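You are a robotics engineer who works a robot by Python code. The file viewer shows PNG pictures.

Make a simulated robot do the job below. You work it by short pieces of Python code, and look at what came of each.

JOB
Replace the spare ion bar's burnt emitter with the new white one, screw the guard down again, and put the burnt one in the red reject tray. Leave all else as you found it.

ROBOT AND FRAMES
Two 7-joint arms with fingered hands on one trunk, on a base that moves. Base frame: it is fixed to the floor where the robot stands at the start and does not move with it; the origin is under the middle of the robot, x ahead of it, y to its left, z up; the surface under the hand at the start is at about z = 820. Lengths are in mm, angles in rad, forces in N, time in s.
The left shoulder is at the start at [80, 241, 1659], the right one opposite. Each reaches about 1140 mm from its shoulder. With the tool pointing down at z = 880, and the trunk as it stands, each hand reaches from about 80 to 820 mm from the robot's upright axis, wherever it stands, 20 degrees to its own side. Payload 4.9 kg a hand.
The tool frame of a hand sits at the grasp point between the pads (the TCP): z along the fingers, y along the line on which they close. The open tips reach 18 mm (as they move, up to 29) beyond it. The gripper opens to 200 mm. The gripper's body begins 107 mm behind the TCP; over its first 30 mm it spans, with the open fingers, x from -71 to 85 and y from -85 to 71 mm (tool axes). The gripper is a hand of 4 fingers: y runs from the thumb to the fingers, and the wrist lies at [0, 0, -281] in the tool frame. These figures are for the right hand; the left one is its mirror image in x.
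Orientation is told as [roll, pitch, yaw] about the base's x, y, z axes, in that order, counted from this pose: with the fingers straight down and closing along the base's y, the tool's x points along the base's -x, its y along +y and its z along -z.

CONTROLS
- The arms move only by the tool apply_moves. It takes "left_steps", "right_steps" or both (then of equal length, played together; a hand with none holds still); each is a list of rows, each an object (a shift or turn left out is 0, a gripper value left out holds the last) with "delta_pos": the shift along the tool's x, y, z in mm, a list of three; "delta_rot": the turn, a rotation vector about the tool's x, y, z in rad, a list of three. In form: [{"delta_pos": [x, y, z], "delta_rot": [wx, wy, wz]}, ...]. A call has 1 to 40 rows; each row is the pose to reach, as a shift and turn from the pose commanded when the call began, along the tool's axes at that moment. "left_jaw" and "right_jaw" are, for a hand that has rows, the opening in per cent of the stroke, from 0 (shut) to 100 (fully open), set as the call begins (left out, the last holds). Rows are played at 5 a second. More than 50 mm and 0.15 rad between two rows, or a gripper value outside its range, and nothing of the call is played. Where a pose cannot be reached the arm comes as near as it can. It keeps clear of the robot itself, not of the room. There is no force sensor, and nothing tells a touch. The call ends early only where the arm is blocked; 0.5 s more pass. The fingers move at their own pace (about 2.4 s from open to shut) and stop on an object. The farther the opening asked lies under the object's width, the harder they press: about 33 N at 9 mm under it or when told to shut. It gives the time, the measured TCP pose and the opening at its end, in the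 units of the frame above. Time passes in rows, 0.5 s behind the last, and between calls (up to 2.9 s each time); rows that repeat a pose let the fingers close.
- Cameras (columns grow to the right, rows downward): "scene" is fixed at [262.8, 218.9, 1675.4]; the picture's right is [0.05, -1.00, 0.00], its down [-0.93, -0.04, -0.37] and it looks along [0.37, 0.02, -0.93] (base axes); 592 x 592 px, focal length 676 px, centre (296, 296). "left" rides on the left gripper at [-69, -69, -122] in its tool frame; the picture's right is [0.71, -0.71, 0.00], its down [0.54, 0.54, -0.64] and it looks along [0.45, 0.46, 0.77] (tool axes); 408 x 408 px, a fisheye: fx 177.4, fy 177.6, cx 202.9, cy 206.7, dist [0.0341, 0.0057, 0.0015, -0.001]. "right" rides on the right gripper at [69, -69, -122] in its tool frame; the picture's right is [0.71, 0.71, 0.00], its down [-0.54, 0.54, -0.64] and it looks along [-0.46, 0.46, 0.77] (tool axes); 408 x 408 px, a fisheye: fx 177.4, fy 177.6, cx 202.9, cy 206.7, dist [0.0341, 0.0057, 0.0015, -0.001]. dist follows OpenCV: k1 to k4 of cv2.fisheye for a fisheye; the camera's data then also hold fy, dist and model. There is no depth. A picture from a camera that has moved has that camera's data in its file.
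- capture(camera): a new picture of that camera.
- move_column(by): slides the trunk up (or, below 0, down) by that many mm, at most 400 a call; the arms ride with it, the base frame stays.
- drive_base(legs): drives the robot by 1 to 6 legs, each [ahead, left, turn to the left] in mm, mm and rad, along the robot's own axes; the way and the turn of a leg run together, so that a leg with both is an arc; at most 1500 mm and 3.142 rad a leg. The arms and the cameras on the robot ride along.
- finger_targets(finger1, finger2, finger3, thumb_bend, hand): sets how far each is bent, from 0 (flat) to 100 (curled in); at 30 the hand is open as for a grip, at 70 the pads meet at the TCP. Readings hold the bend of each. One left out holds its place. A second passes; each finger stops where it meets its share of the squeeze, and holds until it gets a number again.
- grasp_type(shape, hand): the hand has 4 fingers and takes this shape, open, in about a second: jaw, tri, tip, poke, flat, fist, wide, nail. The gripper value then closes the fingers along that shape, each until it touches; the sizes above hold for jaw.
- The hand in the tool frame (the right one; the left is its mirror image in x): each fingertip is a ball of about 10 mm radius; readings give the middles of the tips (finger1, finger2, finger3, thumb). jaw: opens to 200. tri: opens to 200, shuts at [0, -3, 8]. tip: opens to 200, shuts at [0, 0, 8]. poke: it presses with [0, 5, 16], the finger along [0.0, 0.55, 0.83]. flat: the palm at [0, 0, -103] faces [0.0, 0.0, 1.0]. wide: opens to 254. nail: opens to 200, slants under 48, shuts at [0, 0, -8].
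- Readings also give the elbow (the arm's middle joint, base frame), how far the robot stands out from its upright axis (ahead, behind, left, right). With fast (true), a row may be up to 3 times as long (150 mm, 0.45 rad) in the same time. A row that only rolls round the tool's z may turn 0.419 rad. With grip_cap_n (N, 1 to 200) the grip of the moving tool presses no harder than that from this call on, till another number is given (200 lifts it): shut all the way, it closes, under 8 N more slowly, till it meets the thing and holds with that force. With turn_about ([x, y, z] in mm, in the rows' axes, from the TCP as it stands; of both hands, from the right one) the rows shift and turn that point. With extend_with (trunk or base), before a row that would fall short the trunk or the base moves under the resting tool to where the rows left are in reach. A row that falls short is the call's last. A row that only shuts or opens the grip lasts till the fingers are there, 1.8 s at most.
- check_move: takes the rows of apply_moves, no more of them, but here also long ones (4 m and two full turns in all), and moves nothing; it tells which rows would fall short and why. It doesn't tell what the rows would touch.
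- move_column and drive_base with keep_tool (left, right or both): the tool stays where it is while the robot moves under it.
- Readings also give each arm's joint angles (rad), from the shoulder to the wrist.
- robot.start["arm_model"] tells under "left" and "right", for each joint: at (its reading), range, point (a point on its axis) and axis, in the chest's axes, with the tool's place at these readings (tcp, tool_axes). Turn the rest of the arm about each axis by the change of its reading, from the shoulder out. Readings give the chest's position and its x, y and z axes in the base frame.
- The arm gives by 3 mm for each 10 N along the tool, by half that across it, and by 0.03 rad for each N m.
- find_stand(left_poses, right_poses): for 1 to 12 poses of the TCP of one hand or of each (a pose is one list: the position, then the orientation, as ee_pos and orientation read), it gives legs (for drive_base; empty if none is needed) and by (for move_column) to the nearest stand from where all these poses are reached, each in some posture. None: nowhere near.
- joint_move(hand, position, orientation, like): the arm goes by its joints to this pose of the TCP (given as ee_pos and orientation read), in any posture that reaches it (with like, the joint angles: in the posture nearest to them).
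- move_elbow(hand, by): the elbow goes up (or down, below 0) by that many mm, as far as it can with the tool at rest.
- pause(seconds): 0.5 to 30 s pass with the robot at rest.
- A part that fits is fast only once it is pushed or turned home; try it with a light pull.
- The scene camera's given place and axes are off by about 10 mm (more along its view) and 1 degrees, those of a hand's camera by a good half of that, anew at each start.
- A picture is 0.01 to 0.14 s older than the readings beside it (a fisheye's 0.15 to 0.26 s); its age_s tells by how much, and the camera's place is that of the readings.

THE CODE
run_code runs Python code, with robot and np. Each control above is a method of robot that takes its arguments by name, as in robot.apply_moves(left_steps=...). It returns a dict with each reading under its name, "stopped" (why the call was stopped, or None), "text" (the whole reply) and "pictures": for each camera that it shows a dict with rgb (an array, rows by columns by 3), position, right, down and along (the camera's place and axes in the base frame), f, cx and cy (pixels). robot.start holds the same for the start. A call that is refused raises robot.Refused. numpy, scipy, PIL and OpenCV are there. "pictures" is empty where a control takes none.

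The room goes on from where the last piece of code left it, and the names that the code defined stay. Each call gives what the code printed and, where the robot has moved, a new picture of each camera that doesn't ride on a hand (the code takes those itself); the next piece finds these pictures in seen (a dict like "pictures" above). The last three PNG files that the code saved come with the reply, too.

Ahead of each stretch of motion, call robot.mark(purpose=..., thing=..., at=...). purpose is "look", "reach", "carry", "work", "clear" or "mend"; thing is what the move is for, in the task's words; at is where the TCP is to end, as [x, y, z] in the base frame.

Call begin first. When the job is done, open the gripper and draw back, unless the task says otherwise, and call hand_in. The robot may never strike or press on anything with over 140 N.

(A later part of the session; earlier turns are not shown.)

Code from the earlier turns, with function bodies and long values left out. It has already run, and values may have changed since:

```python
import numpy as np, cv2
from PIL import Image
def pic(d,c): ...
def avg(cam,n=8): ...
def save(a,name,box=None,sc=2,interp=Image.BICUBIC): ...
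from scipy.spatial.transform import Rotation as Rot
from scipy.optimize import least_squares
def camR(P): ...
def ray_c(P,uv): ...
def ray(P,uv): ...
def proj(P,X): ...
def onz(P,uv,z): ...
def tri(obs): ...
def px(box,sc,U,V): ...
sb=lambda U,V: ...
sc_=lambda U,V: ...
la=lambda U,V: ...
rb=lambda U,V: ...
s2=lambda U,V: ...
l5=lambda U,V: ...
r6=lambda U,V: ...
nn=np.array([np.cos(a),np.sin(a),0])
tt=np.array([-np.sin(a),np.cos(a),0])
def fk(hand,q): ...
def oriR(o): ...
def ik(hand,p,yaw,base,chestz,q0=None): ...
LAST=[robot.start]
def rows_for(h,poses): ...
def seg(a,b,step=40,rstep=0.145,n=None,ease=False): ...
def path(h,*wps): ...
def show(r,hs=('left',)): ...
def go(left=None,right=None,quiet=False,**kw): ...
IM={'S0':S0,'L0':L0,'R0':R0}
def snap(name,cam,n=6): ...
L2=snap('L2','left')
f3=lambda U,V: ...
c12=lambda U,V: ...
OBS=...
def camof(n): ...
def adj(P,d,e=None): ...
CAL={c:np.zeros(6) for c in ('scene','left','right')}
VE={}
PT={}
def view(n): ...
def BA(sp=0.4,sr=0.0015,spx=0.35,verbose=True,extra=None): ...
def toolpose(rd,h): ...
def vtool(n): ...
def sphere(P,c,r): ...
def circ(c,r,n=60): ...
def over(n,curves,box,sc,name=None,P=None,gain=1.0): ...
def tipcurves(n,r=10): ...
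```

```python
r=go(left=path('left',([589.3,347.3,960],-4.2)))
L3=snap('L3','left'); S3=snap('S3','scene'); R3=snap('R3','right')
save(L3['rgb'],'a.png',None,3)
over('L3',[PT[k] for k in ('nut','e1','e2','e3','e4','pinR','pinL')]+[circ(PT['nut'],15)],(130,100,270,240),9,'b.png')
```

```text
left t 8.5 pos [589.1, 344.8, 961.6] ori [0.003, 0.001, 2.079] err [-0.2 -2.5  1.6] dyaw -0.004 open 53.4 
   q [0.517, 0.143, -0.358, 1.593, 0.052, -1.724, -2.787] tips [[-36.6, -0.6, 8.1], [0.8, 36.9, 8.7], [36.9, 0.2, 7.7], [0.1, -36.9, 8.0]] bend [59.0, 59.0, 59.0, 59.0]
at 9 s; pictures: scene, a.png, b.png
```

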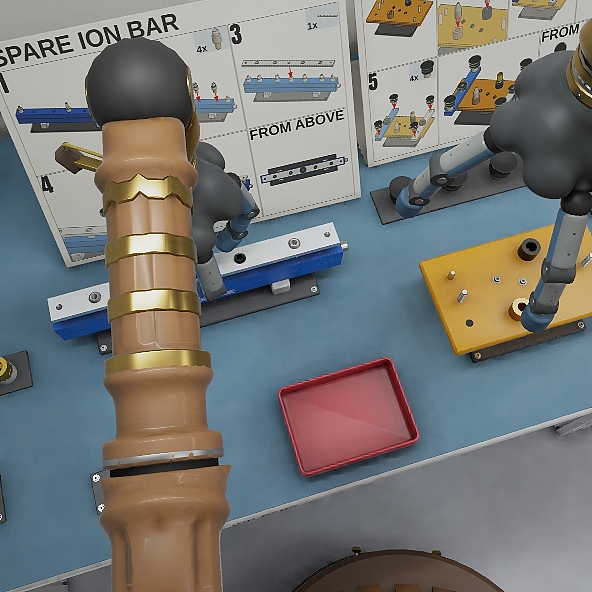

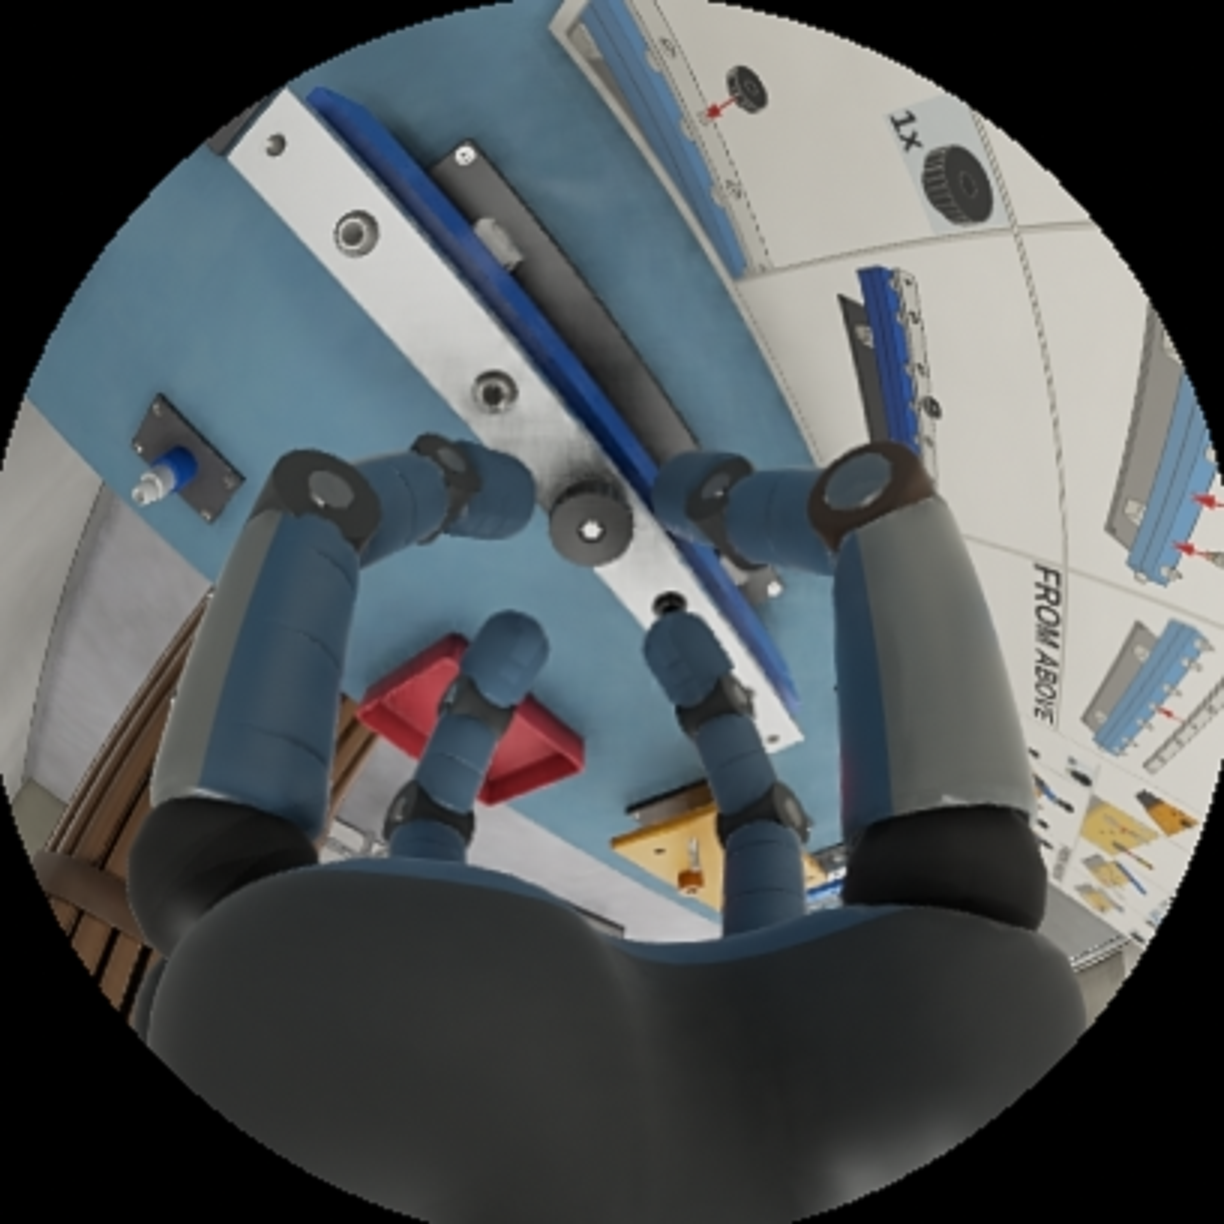

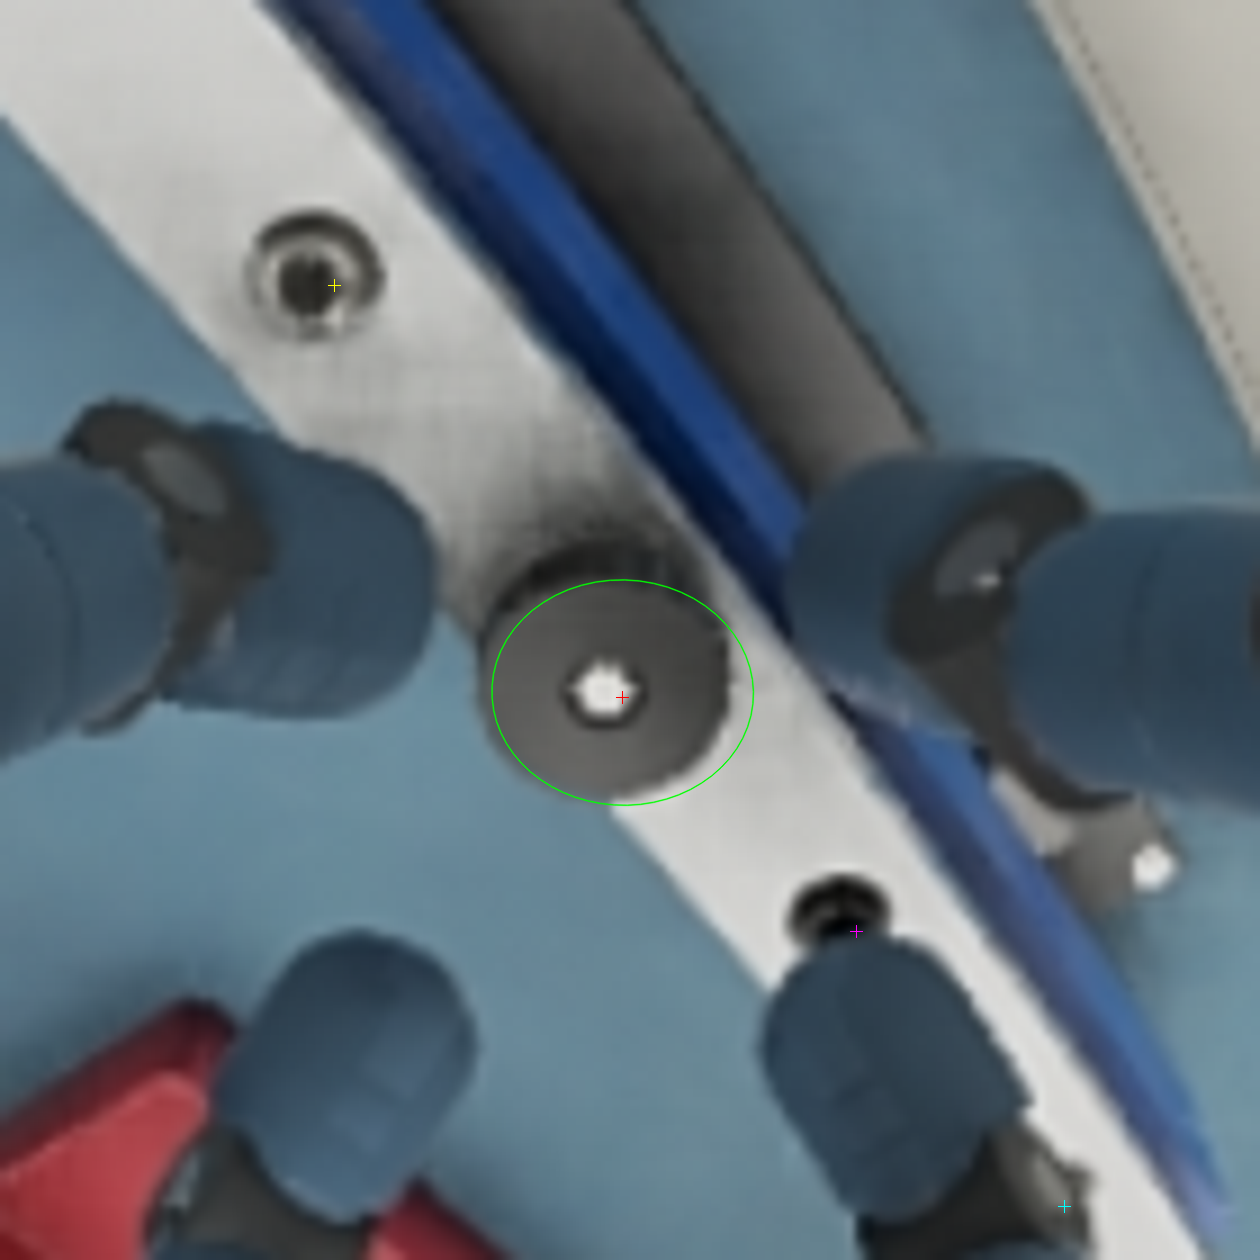

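```python
b9=lambda U,V:px((130,100),9,U,V)
for k,uv in {'nut':b9(604,691),'e2':b9(306,284),'e1':f3(352,235),'pinL':f3(275,145),'pinR':f3(772,738),'cLfar':f3(288,87),'cLnear':f3(227,157),'bL':f3(549,26),'nutpic':f3(747,89),'nuticon':f3(958,185),'mid2':f3(1063,568),'h4':f3(139,447),'h1':f3(234,480),'h2':f3(206,515),'new':f3(141,496)}.items():
    print(k,np.array(uv)-proj(view('L3'),PT[k]))
    OBS[k]['L3']=uv
OBS['scrLf']={'L0':la(146,688),'L3':f3(465,155)}
BA(sp=0.7,sr=0.003)
```

```text
nut [-2.06 -0.71]
e2 [-3.15 -0.21]
e1 [-4.05  1.15]
pinL [-3.4   1.12]
pinR [-0.96 -1.02]
cLfar [-3.63  1.27]
cLnear [-3.39  0.98]
bL [-3.57 -0.28]
nutpic [-3.51 -0.75]
nuticon [-2.68 -2.89]
mid2 [-1.69 -2.81]
h4 [-7.9 13.8]
h1 [-0.17  0.58]
h2 [-1.63  0.94]
new [-1.24  1.08]
scene [ 8.34 14.34  9.9 ] [12.03 -0.4   0.57] sd [3.85 4.07 4.6 ] [4.42 4.53 4.76]
left [3.62 3.32 0.41] [ 1.51 11.3  -1.8 ] sd [0.66 2.6  3.01] [2.35 3.84 4.09]
right [0.53 2.34 0.38] [ 0.54 -0.92 -0.09] sd [3.4  3.72 3.62] [7.37 6.91 6.2 ]
L0 9 rms 0.2 bad [] (array([ 0.24,  0.26, -0.02]), array([ 1.41, -1.26, -1.83]))
L1 17 rms 1.5 bad [('h4', np.float64(6.0))] (array([-0.19,  0.29, -0.75]), array([2.16, 1.52, 1.2 ]))
L2 15 rms 0.33 bad [] (array([-0.43, -0.2 ,  0.39]), array([-0.76,  2.81,  7.55]))
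L3 16 rms 1.17 bad [('h4', np.float64(4.5))] (array([ 0.39, -0.35,  0.35]), array([-1.36, -1.45, -4.4 ]))
R0 7 rms 0.19 bad [] (array([0.02, 0.03, 0.02]), array([-0.19,  0.06, -0.07]))
S0 21 rms 0.25 bad [] 
pinL [532.81 506.29 912.49] sd [0.62 0.65 4.31]
e1 [547.01 465.65 915.4 ] sd [0.51 0.51 4.29]
e2 [569.83 399.88 915.21] sd [0.49 0.48 4.28]
cLfar [543.   522.78 910.66] sd [0.67 0.71 4.32]
cLnear [514.68 512.85 911.28] sd [0.67 0.7  4.31]
nut [588.3  348.28 927.73] sd [0.64 0.66 4.22]
e3 [606.72 296.22 913.58] sd [0.96 0.94 4.31]
e4 [629.78 230.5  914.27] sd [1.23 1.28 4.29]
pinR [643.73 190.73 913.1 ] sd [1.37 1.48 4.26]
scrR [604.82 203.5  827.83] sd [1.38 1.46 4.67]
scrL [510.03 471.45 829.82] sd [0.74 0.86 5.08]
h1 [369.4  394.57 824.18] sd [1.2  1.1  4.59]
h2 [335.65 382.25 826.55] sd [1.38 1.27 4.59]
h3 [313.48 444.24 827.42] sd [1.48 1.42 4.78]
h4 [345.42 450.13 846.82] sd [1.33 1.37 4.69]
new [341.49 419.46 867.68] sd [1.29 1.2  4.45]
bR [750.7  142.59 824.18] sd [2.32 2.04 5.01]
bL [622.89 539.51 824.67] sd [0.93 1.04 4.82]
mid2 [771.43 298.35 945.52] sd [1.58 1.39 4.25]
4 [689.1  550.27 947.4 ] sd [2.   1.5  5.33]
nutpic [678.15 478.89 884.2 ] sd [1.06 0.85 4.62]
nuticon [720.93 437.76 932.08] sd [1.42 0.96 4.42]
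scrLf [571.68 493.89 826.41] sd [0.85 0.87 5.71]
at 9 s; pictures: none, as the robot has not moved
```

```python
OBS['h3']['L3']=f3(139,447); OBS['h4']['L3']=f3(159,408); PT.pop('h4')
c=robot.capture(camera='left'); print(c['text'],c['taken'])
Lx=avg('left',8)
for k in ('position','right','along'): print(k,Lx[k],L3[k])
print(np.abs(Lx['rgb']-L3['rgb']).mean(), np.abs(Lx['rgb']-L3['rgb']).max())
for n in ('L0','L1','L2','L3'):
    p,R=toolpose(IM[n]['rd'],'left'); print(n,R.T@(IM[n]['position']-p),Rot.from_matrix(R.T@camR(IM[n])).as_rotvec()*1000)
    rd=IM[n]['rd']; t,Rf,_=fk('left',rd['left_joint angles']); C=np.array(rd['chest axes']).T
    print('   fk-read',C@t+np.array(rd['chest position'])-p,Rot.from_matrix(C@Rf@R.T).as_rotvec()*1000,rd['chest position'])
BA(sp=0.7,sr=0.004)
```

```text
taken 
position [ 614.8  439.6 1083.5] [ 614.8  439.6 1083.5]
right [ 0.96 -0.27 -0.  ] [ 0.96 -0.27 -0.  ]
along [-0.18 -0.62 -0.76] [-0.18 -0.62 -0.76]
1.352962952950788 4.458333333333343
L0 [ -69.35  -70.45 -123.2 ] [-660.72  272.85 -752.6 ]
   fk-read [-3.36 -2.77  2.86] [ 2.71 -3.66 -1.18] [5.7, 3.0, 1659.0]
L1 [ -69.39  -69.52 -121.5 ] [-662.73  271.25 -752.12]
   fk-read [-6.76 -1.71  0.23] [-1.51 -1.28  0.48] [4.8, 2.5, 1658.4]
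L2 [ -67.75  -68.4  -121.7 ] [-661.2   276.08 -752.43]
   fk-read [-2.87 -1.24  2.61] [ 1.47 -6.92 -1.45] [5.1, 2.3, 1658.4]
L3 [ -70.19  -68.22 -122.18] [-660.55  273.8  -753.88]
   fk-read [-4.33 -0.48  2.67] [ 1.91 -5.32  0.45] [4.8, 2.2, 1658.4]
scene [ 8.28 13.25  8.63] [10.33  0.1   0.97] sd [3.9  4.13 4.64] [4.54 4.64 4.88]
left [3.99 3.18 0.64] [ 1.67  9.61 -2.06] sd [0.7  2.61 3.  ] [2.7  4.07 4.28]
right [0.11 1.94 0.12] [ 1.   -0.95  0.36] sd [3.42 3.72 3.62] [7.44 6.99 6.45]
L0 9 rms 0.18 bad [] (array([0.2 , 0.23, 0.01]), array([ 1.9 , -1.31, -2.22]))
L1 17 rms 0.31 bad [] (array([-0.13,  0.31, -1.02]), array([2.25, 1.66, 0.83]))
L2 15 rms 0.32 bad [] (array([-0.48, -0.21,  0.44]), array([0.11, 3.38, 8.09]))
L3 17 rms 0.27 bad [] (array([ 0.42, -0.32,  0.45]), array([-1.67, -1.15, -3.83]))
R0 7 rms 0.19 bad [] (array([0.02, 0.02, 0.02]), array([-0.31,  0.19, -0.15]))
S0 21 rms 0.23 bad [] 
pinL [532.76 506.41 912.16] sd [0.64 0.67 4.34]
e1 [546.97 465.72 915.06] sd [0.53 0.52 4.32]
e2 [569.79 399.86 914.81] sd [0.5  0.49 4.3 ]
cLfar [542.98 522.92 910.32] sd [0.69 0.74 4.36]
cLnear [514.62 512.99 910.97] sd [0.69 0.72 4.35]
nut [588.32 348.18 927.27] sd [0.65 0.67 4.24]
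e3 [606.79 296.02 912.92] sd [0.98 0.96 4.33]
e4 [629.87 230.15 913.6 ] sd [1.25 1.31 4.31]
pinR [643.79 190.29 912.48] sd [1.39 1.52 4.28]
scrR [604.76 203.06 827.05] sd [1.41 1.51 4.69]
scrL [510.   471.67 828.73] sd [0.77 0.9  5.12]
h1 [368.98 394.63 823.64] sd [1.25 1.15 4.64]
h2 [335.18 382.36 825.93] sd [1.43 1.32 4.64]
h3 [312.99 444.83 825.28] sd [1.53 1.41 4.67]
h4 [346.92 457.14 824.49] sd [1.36 1.28 4.66]
new [341.14 419.63 867.19] sd [1.33 1.24 4.49]
bR [750.63 141.97 823.66] sd [2.35 2.1  5.04]
bL [622.93 539.63 824.04] sd [0.98 1.07 4.92]
mid2 [771.81 298.05 944.8 ] sd [1.61 1.42 4.27]
4 [688.94 550.06 947.63] sd [2.06 1.53 5.4 ]
nutpic [678.23 478.84 883.74] sd [1.1  0.87 4.68]
nuticon [721.28 437.72 931.34] sd [1.45 0.98 4.46]
scrLf [571.64 494.   826.03] sd [0.9  0.91 5.82]
at 9 s; pictures: none, as the robot has not moved
```

```python
r=robot.pause(seconds=0.5); show(r)
Lx=avg('left',2)
p,R=toolpose(r,'left'); print(R.T@(Lx['position']-p),Rot.from_matrix(R.T@camR(Lx)).as_rotvec()*1000, Lx['position'],np.array(Lx['right'])*1000,np.array(L3['right'])*1000)
for n in ('R0','R3'):
    p,R=toolpose(IM[n]['rd'],'right'); print(n,R.T@(IM[n]['position']-p),Rot.from_matrix(R.T@camR(IM[n])).as_rotvec()*1000)
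cm={'L0':([520.8,566.8,1053.3],0),'L1':([560,440,1020],-1.5),'L2':([582,385,985],-2.85),'L3':([589.3,347.3,960],-4.2)}
for n,(p,y) in cm.items():
    R=oriR([0,0,y]); print(n,'cam-cmd',IM[n]['position']-(p+R@[-69,-69,-122]),Rot.from_matrix(R.T@camR(IM[n])).as_rotvec()*1000,'BA',view(n)['position']-(p+R@[-69,-69,-122]),Rot.from_matrix(R.T@camR(view(n))).as_rotvec()*1000)
```

```text
left t 9.0 pos [589.4, 344.8, 961.5] ori [0.003, 0.001, 2.079] err [ 0.1 -2.5  1.5] dyaw -0.004 open 53.4 
   q [0.517, 0.143, -0.358, 1.592, 0.052, -1.724, -2.786] tips [[-36.6, -0.6, 8.1], [0.8, 36.9, 8.7], [36.9, 0.2, 7.7], [0.1, -36.9, 8.0]] bend [59.0, 59.0, 59.0, 59.0]
[ -70.33  -68.18 -122.18] [-660.54  274.13 -754.66] [ 615.   439.7 1083.4] [ 962.4 -271.7   -1.7] [ 962.1 -272.5   -1.7]
R0 [  69.57  -69.71 -121.42] [-664.45 -272.86  750.28]
R3 [  69.47  -69.61 -121.52] [-663.22 -272.3   750.36]
L0 cam-cmd [ 0.6 -1.2  1.2] [-659.61  275.4  -751.62] BA [-4.35 -2.15  2.72] [-656.42  280.24 -755.71]
L1 cam-cmd [ 0.55 -2.59  0.9 ] [-660.88  275.77 -752.56] BA [-0.48  2.15  1.39] [-655.63  286.26 -757.83]
L2 cam-cmd [ 0.12 -0.95  0.7 ] [-661.41  269.75 -751.49] BA [4.08 0.34 2.95] [-653.66  277.5  -765.49]
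L3 cam-cmd [-0.81 -1.67  1.5 ] [-664.17  272.17 -750.1 ] BA [ 2.88 -5.72  3.38] [-660.49  280.24 -751.25]
at 9 s; pictures: scene
```

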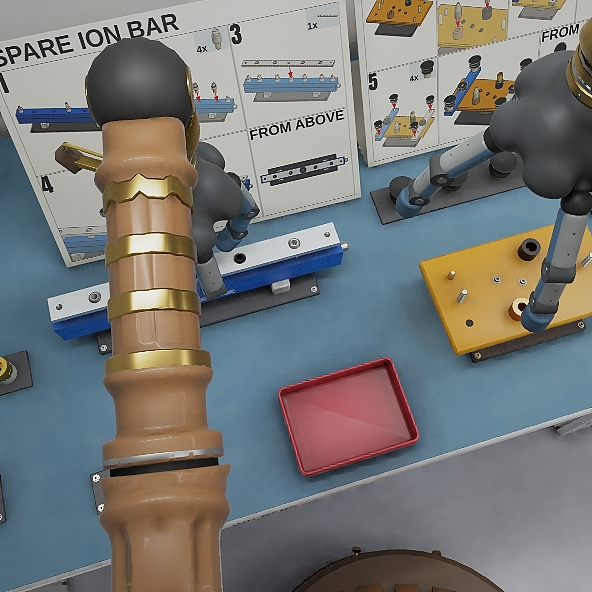

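```python
from scipy.ndimage import map_coordinates, gaussian_filter
def samp(P,X,img=None):
    u=np.atleast_2d(proj(P,X.reshape(-1,3))); im=P['rgb'] if img is None else img
    return np.stack([map_coordinates(im[...,c],[u[:,1],u[:,0]],order=3,mode='nearest') for c in range(3)],-1).reshape(X.shape[:-1]+(3,))
def rect(n,c,half=(30,30),res=0.125,ax=None,P=None):
    P=P or view(n); a,b=ax if ax is not None else (-tt,-nn)
    U,V=np.meshgrid(np.arange(-half[0],half[0],res)+res/2,np.arange(-half[1],half[1],res)+res/2)
    return samp(P,np.array(c)+U[...,None]*a+V[...,None]*b)
def mark_rect(im,radii=(),res=0.125,gain=1.0):
    im=np.ascontiguousarray((255*(np.clip(im,0,255)/255)**(1/gain)).astype(np.uint8)); c=((im.shape[1]-1)/2,(im.shape[0]-1)/2)
    for r_ in radii: cv2.circle(im,(int(c[0]*16),int(c[1]*16)),int(r_/res*16),(255,0,0),1,cv2.LINE_AA,4)
    cv2.drawMarker(im,(int(c[0]),int(c[1])),(0,255,0),cv2.MARKER_CROSS,10,1); return im
rowsI=[]
for z in (926,923,920):
    rowsI.append(np.hstack([mark_rect(rect(n,[588.3,348.2,z],(24,24)),(14.5,),gain=1.6) for n in ('S0','L1','L2','L3')]))
Image.fromarray(np.vstack(rowsI)).save('a.png')
gc=np.array([588.3,348.2,910.6])
Image.fromarray(np.vstack([mark_rect(rect(n,gc,(200,45),res=0.28),res=0.28) for n in ('S0','L1','L2','L3')])).save('b.png')
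```

```text
at 9 s; pictures: a.png, b.png
```

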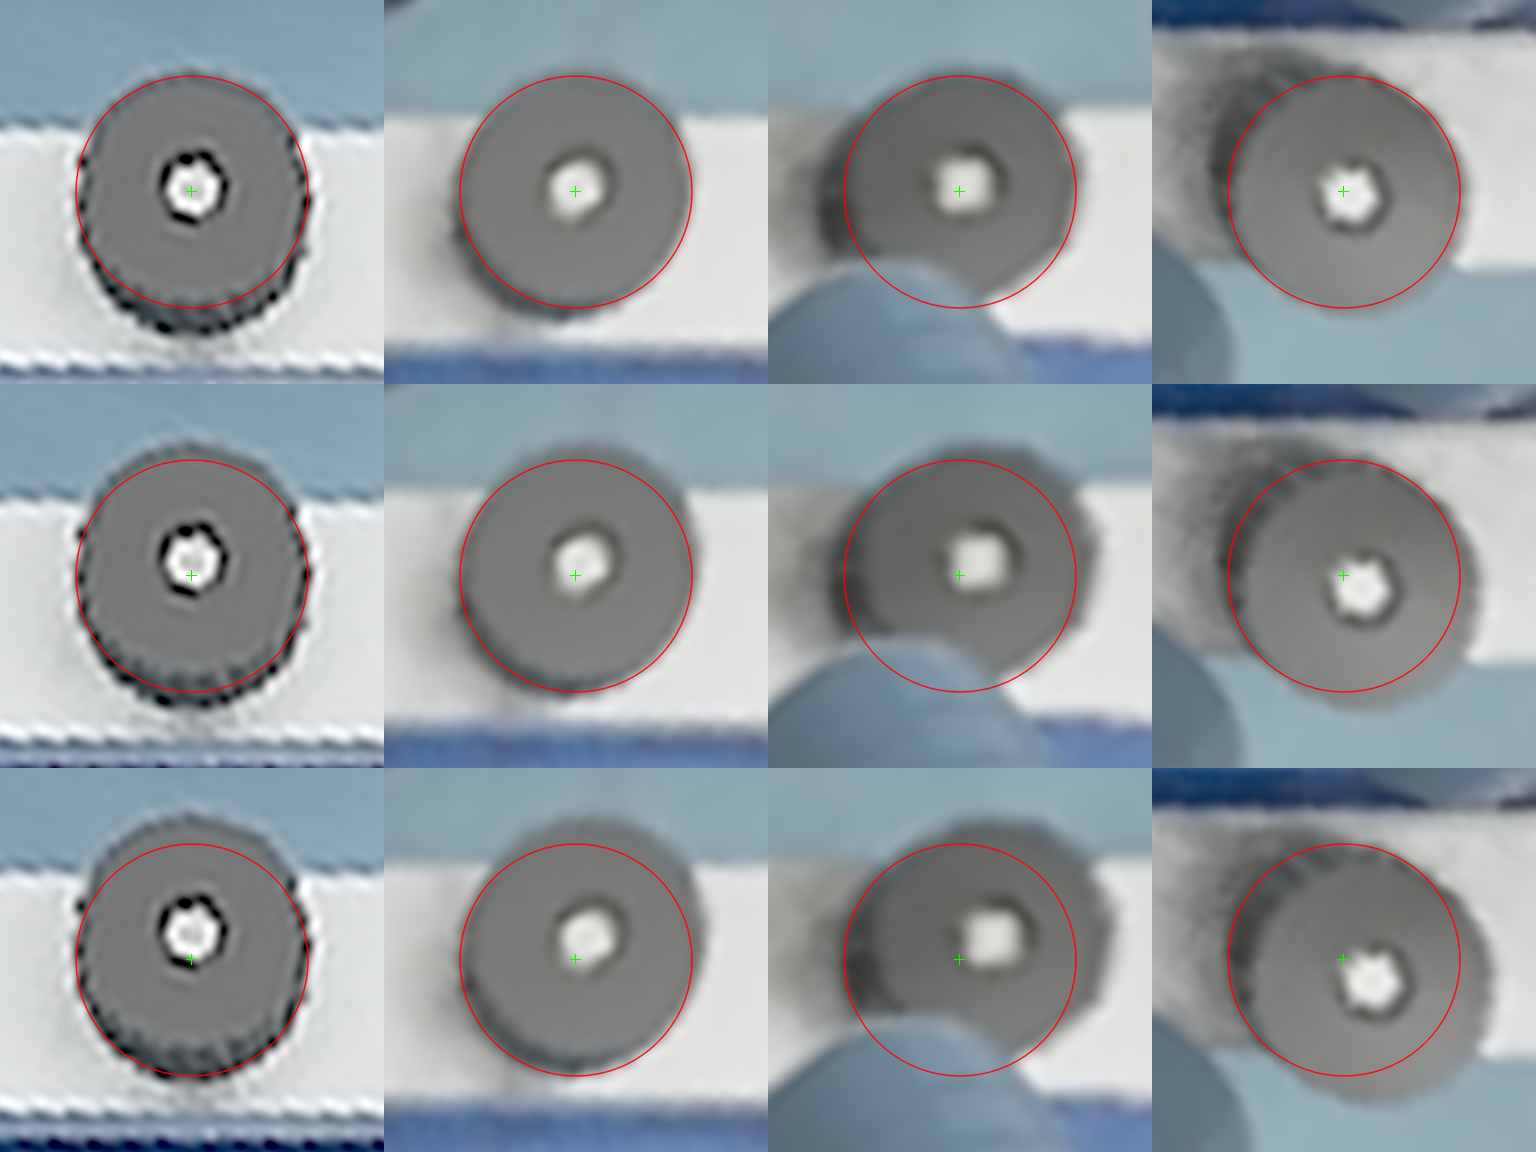

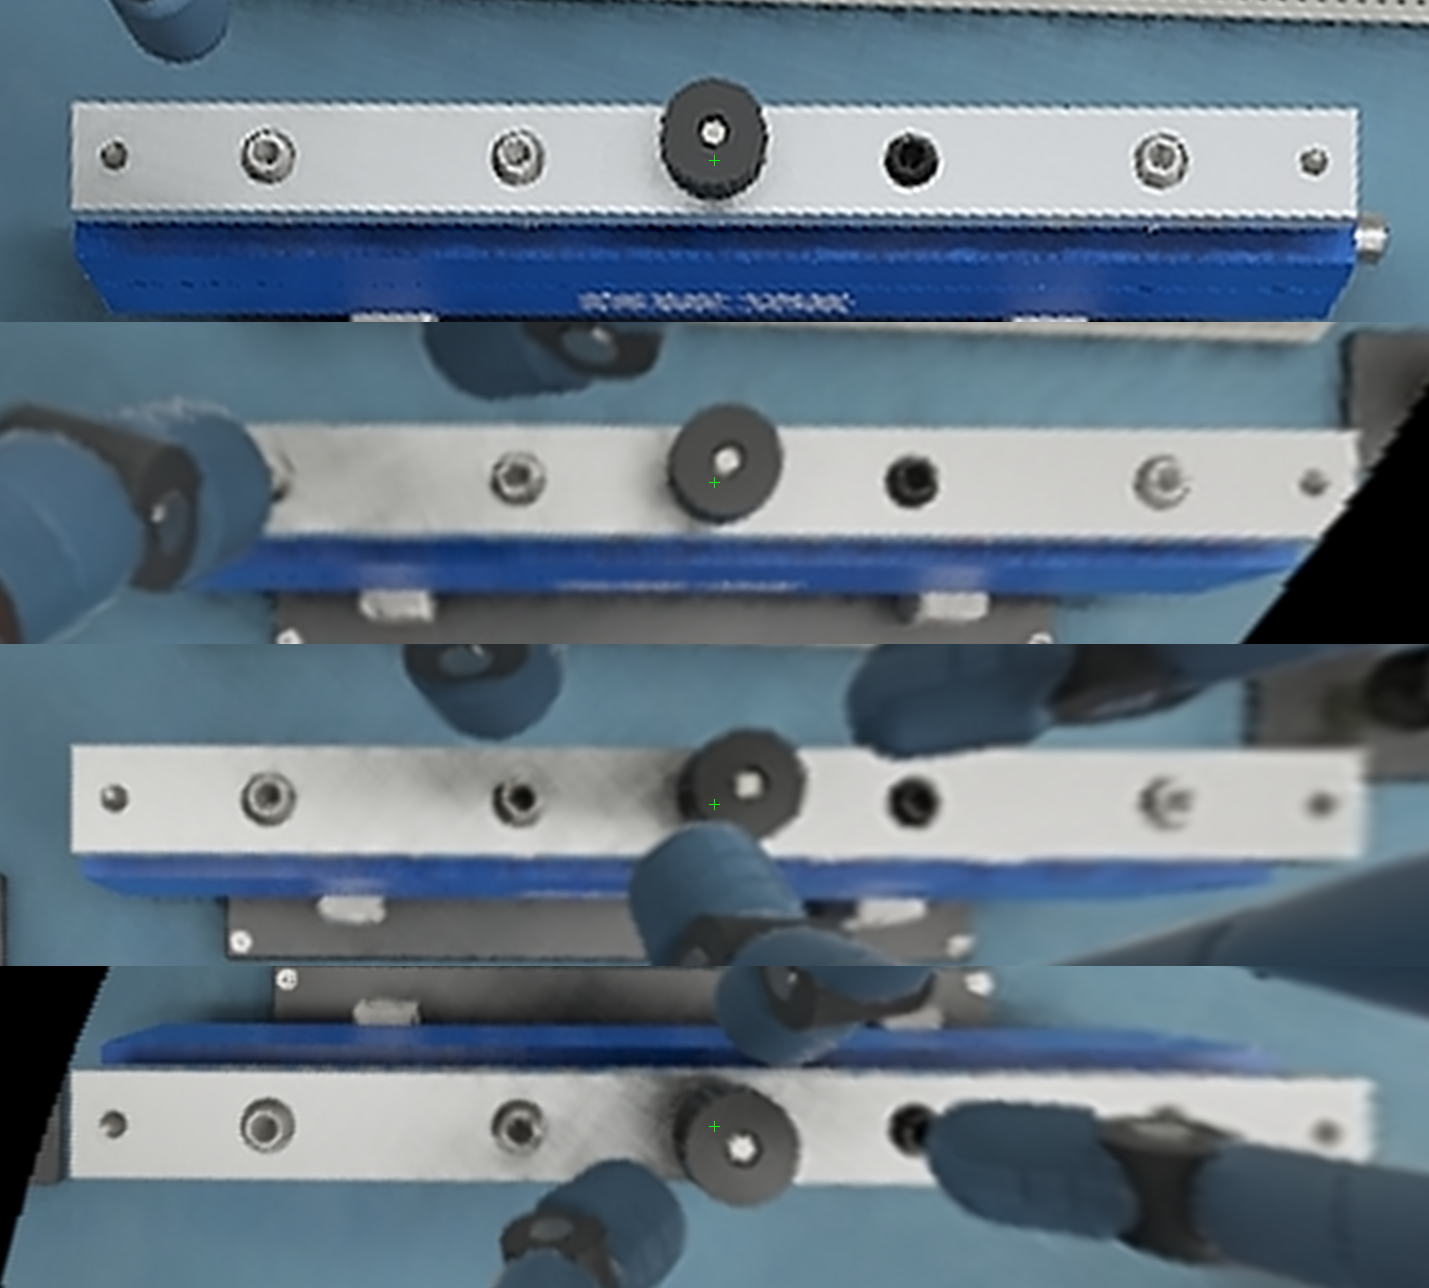

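```python
r=go(left=path('left',([588.2,350.3,940],-4.2),([588.2,350.3,929.5],-4.2)))
L4=snap('L4','left')
over('L4',[PT['nut'],circ(PT['nut'],14.7)]+tipcurves('L4'),(130,120,270,260),9,'b.png',gain=1.4)
```

```text
left t 9.7 pos [587.9, 348.4, 933.6] ori [0.005, 0.001, 2.079] err [-0.3 -1.9  4.1] dyaw -0.004 open 53.4 
   q [0.517, 0.141, -0.354, 1.524, 0.051, -1.658, -2.793] tips [[-36.6, -0.6, 8.1], [0.8, 36.9, 8.7], [36.9, 0.2, 7.7], [0.1, -36.9, 8.0]] bend [59.0, 59.0, 59.0, 59.0]
at 10 s; pictures: scene, b.png
```

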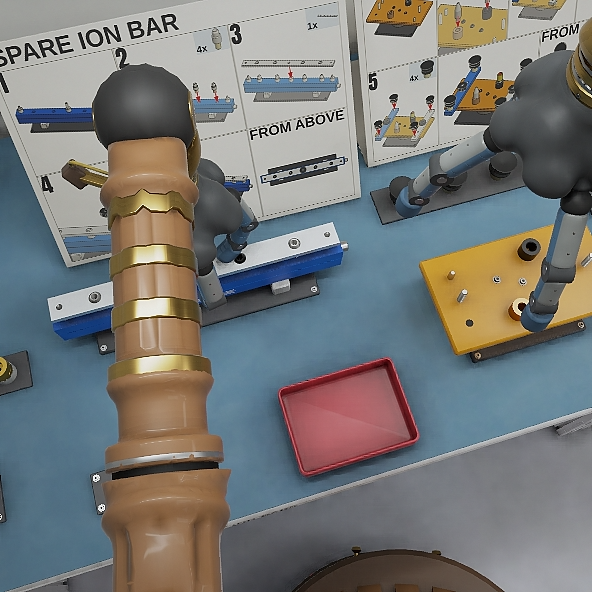

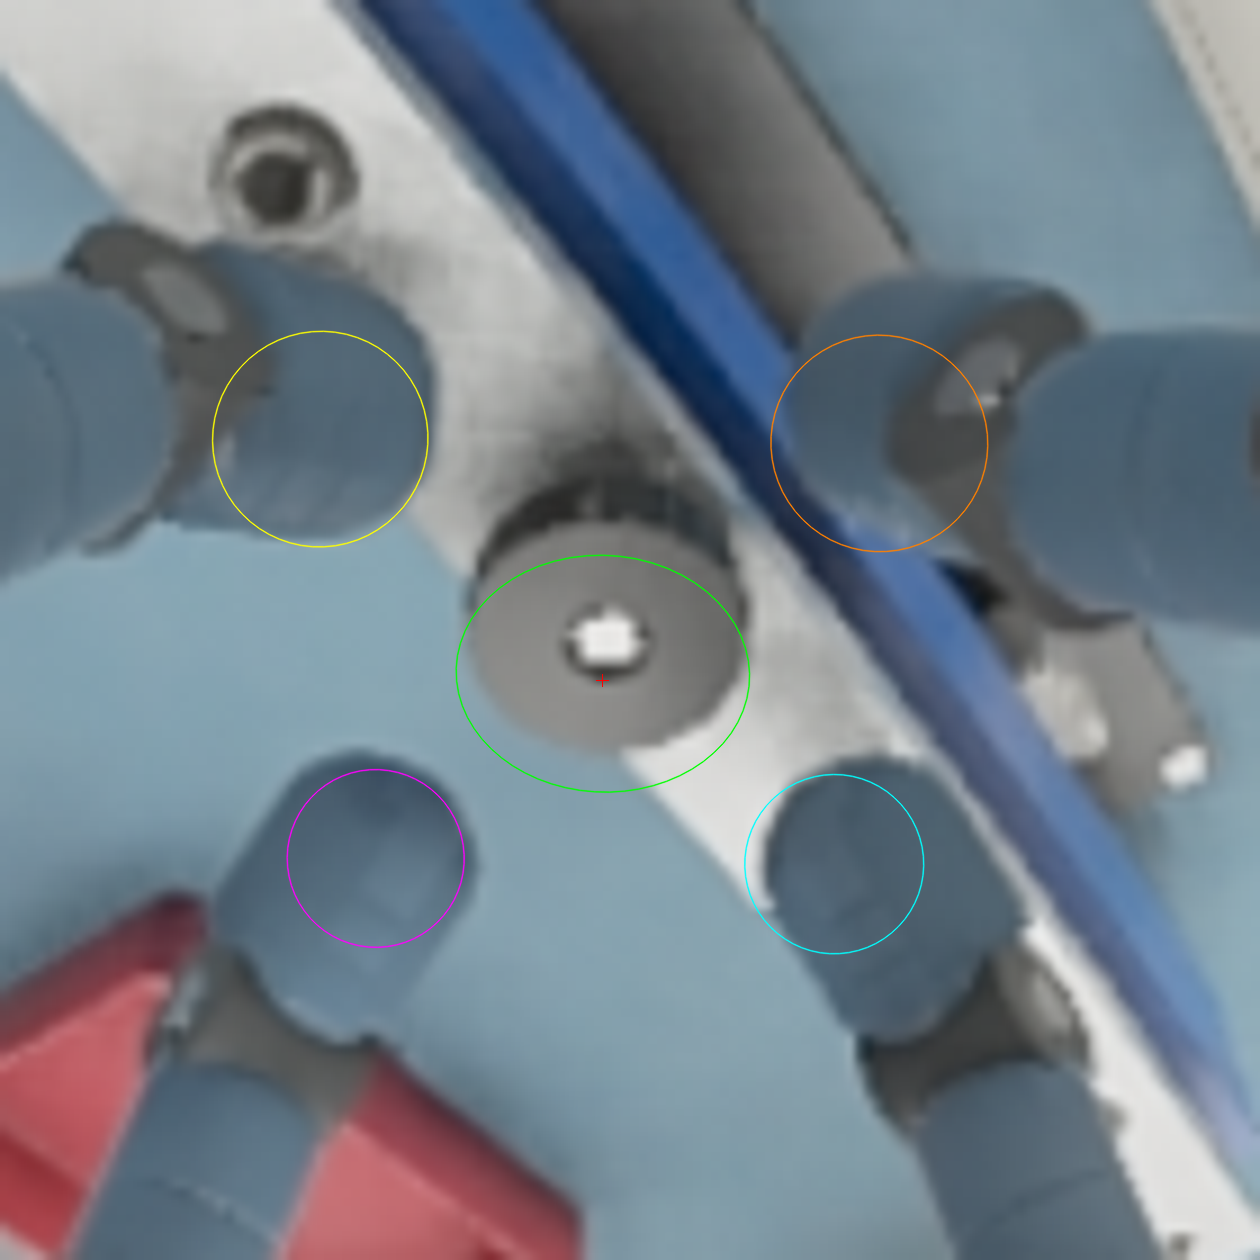

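```python
old=L4
L4=snap('L4','left'); print(old['position'],L4['position'],np.abs(old['rgb']-L4['rgb']).max(),L4['age_s'])
over('L4',[PT['nut'],circ(PT['nut'],14.7)]+tipcurves('L4'),(130,120,270,260),9,'b.png',gain=1.4)
save(L4['rgb'],'a.png',None,3)
R4=snap('R4','right'); save(R4['rgb'],'c.png',(220,170,330,280),10)
```

```text
[ 615.6  442.1 1054.3] [ 615.6  442.1 1054.3] 2.333333333333343 0.217
at 10 s; pictures: b.png, a.png, c.png
```

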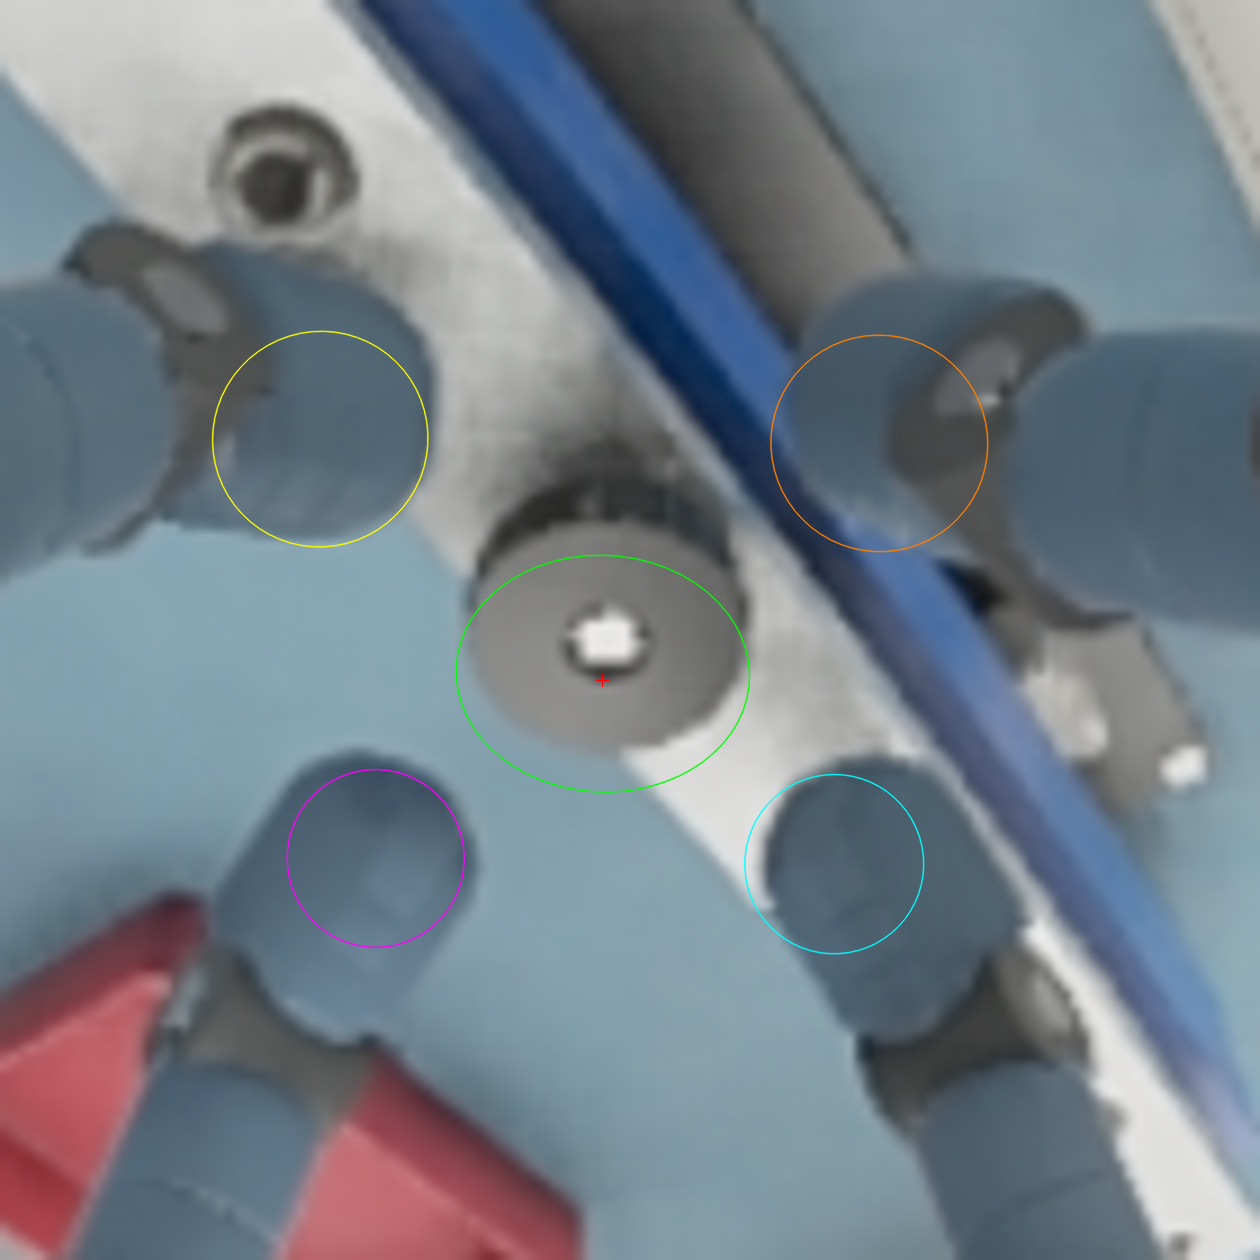

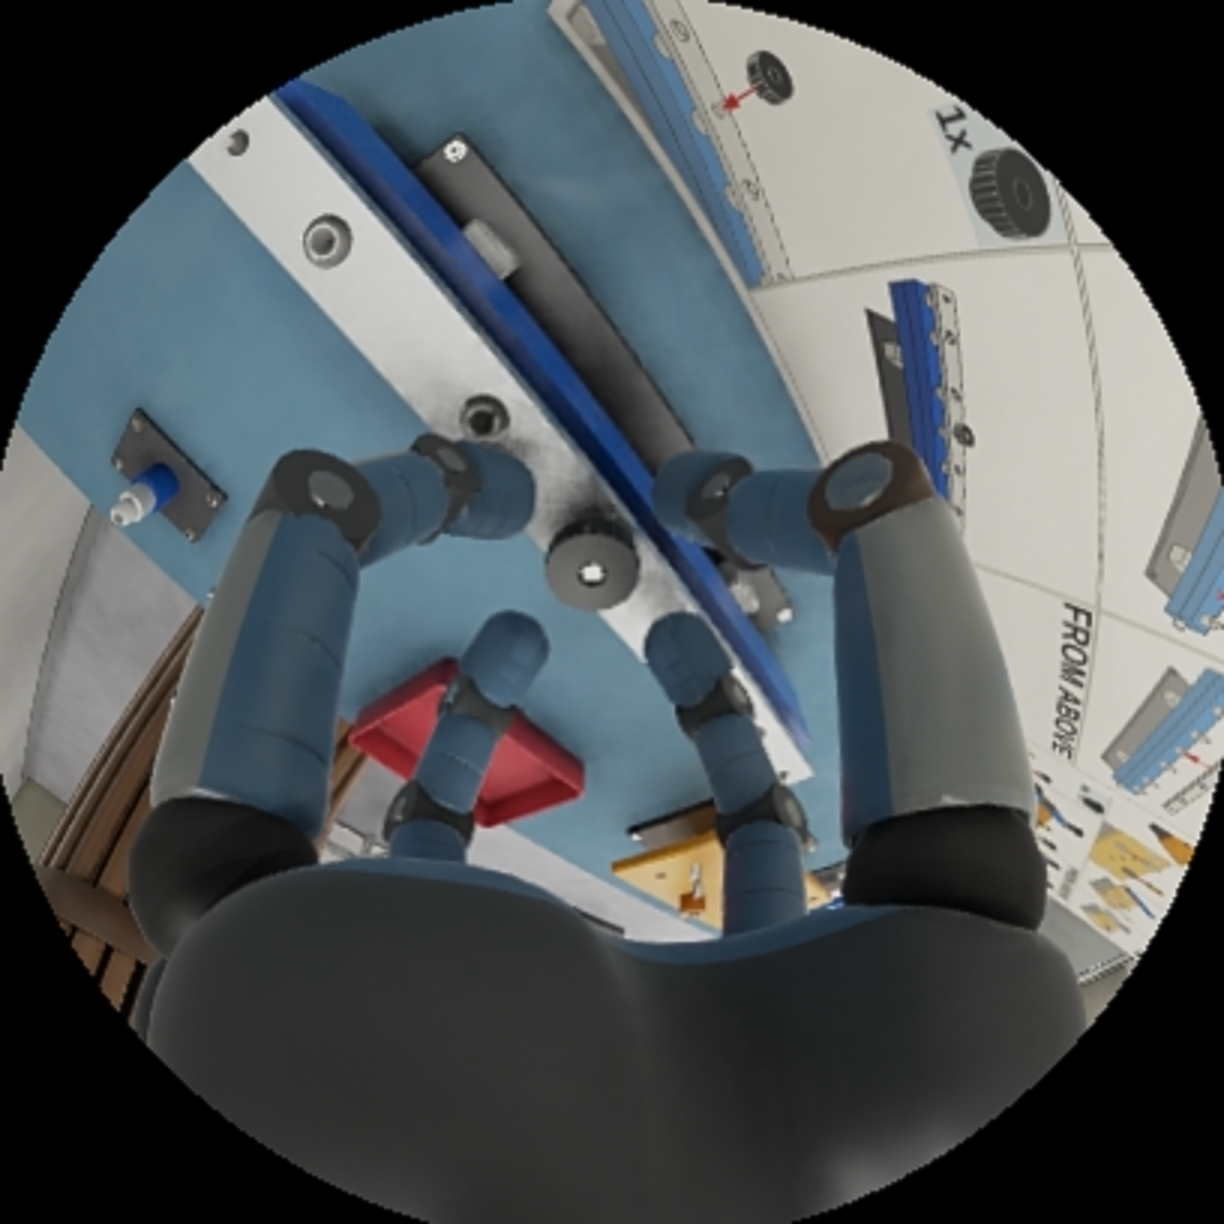

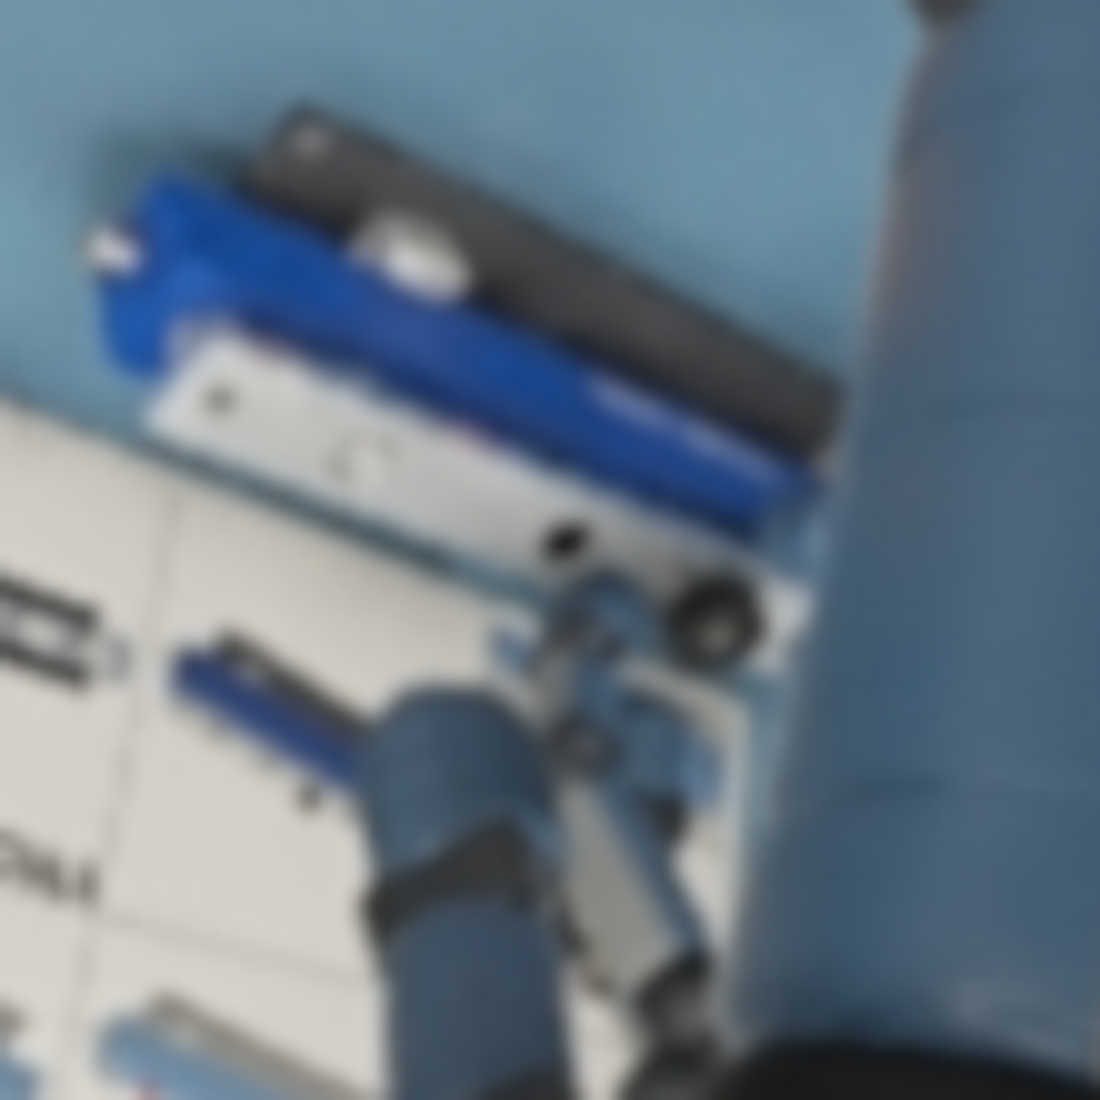

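```python
def settle(s=0.5,hs=('left',)):
    r=robot.pause(seconds=s); LAST[0]=r; show(r,hs); return r
settle()
old=L4
L4=snap('L4','left'); print(old['position'],L4['position'],np.abs(old['rgb']-L4['rgb']).max(),L4['age_s'])
over('L4',[PT['nut'],circ(PT['nut'],14.7)]+tipcurves('L4'),(130,120,270,260),9,'b.png',gain=1.4)
save(L4['rgb'],'a.png',None,3)
```

```text
left t 10.2 pos [587.8, 348.2, 933.5] ori [0.002, 0.0, 2.079] err [-0.4 -2.1  4. ] dyaw -0.004 open 53.4 
   q [0.517, 0.141, -0.354, 1.524, 0.051, -1.655, -2.793] tips [[-36.6, -0.6, 8.1], [0.8, 36.9, 8.7], [36.9, 0.2, 7.7], [0.1, -36.9, 8.0]] bend [59.0, 59.0, 59.0, 59.0]
[ 615.6  442.1 1054.3] [ 615.4  441.7 1053.5] 193.83333333333334 0.228
at 10 s; pictures: scene, b.png, a.png
```

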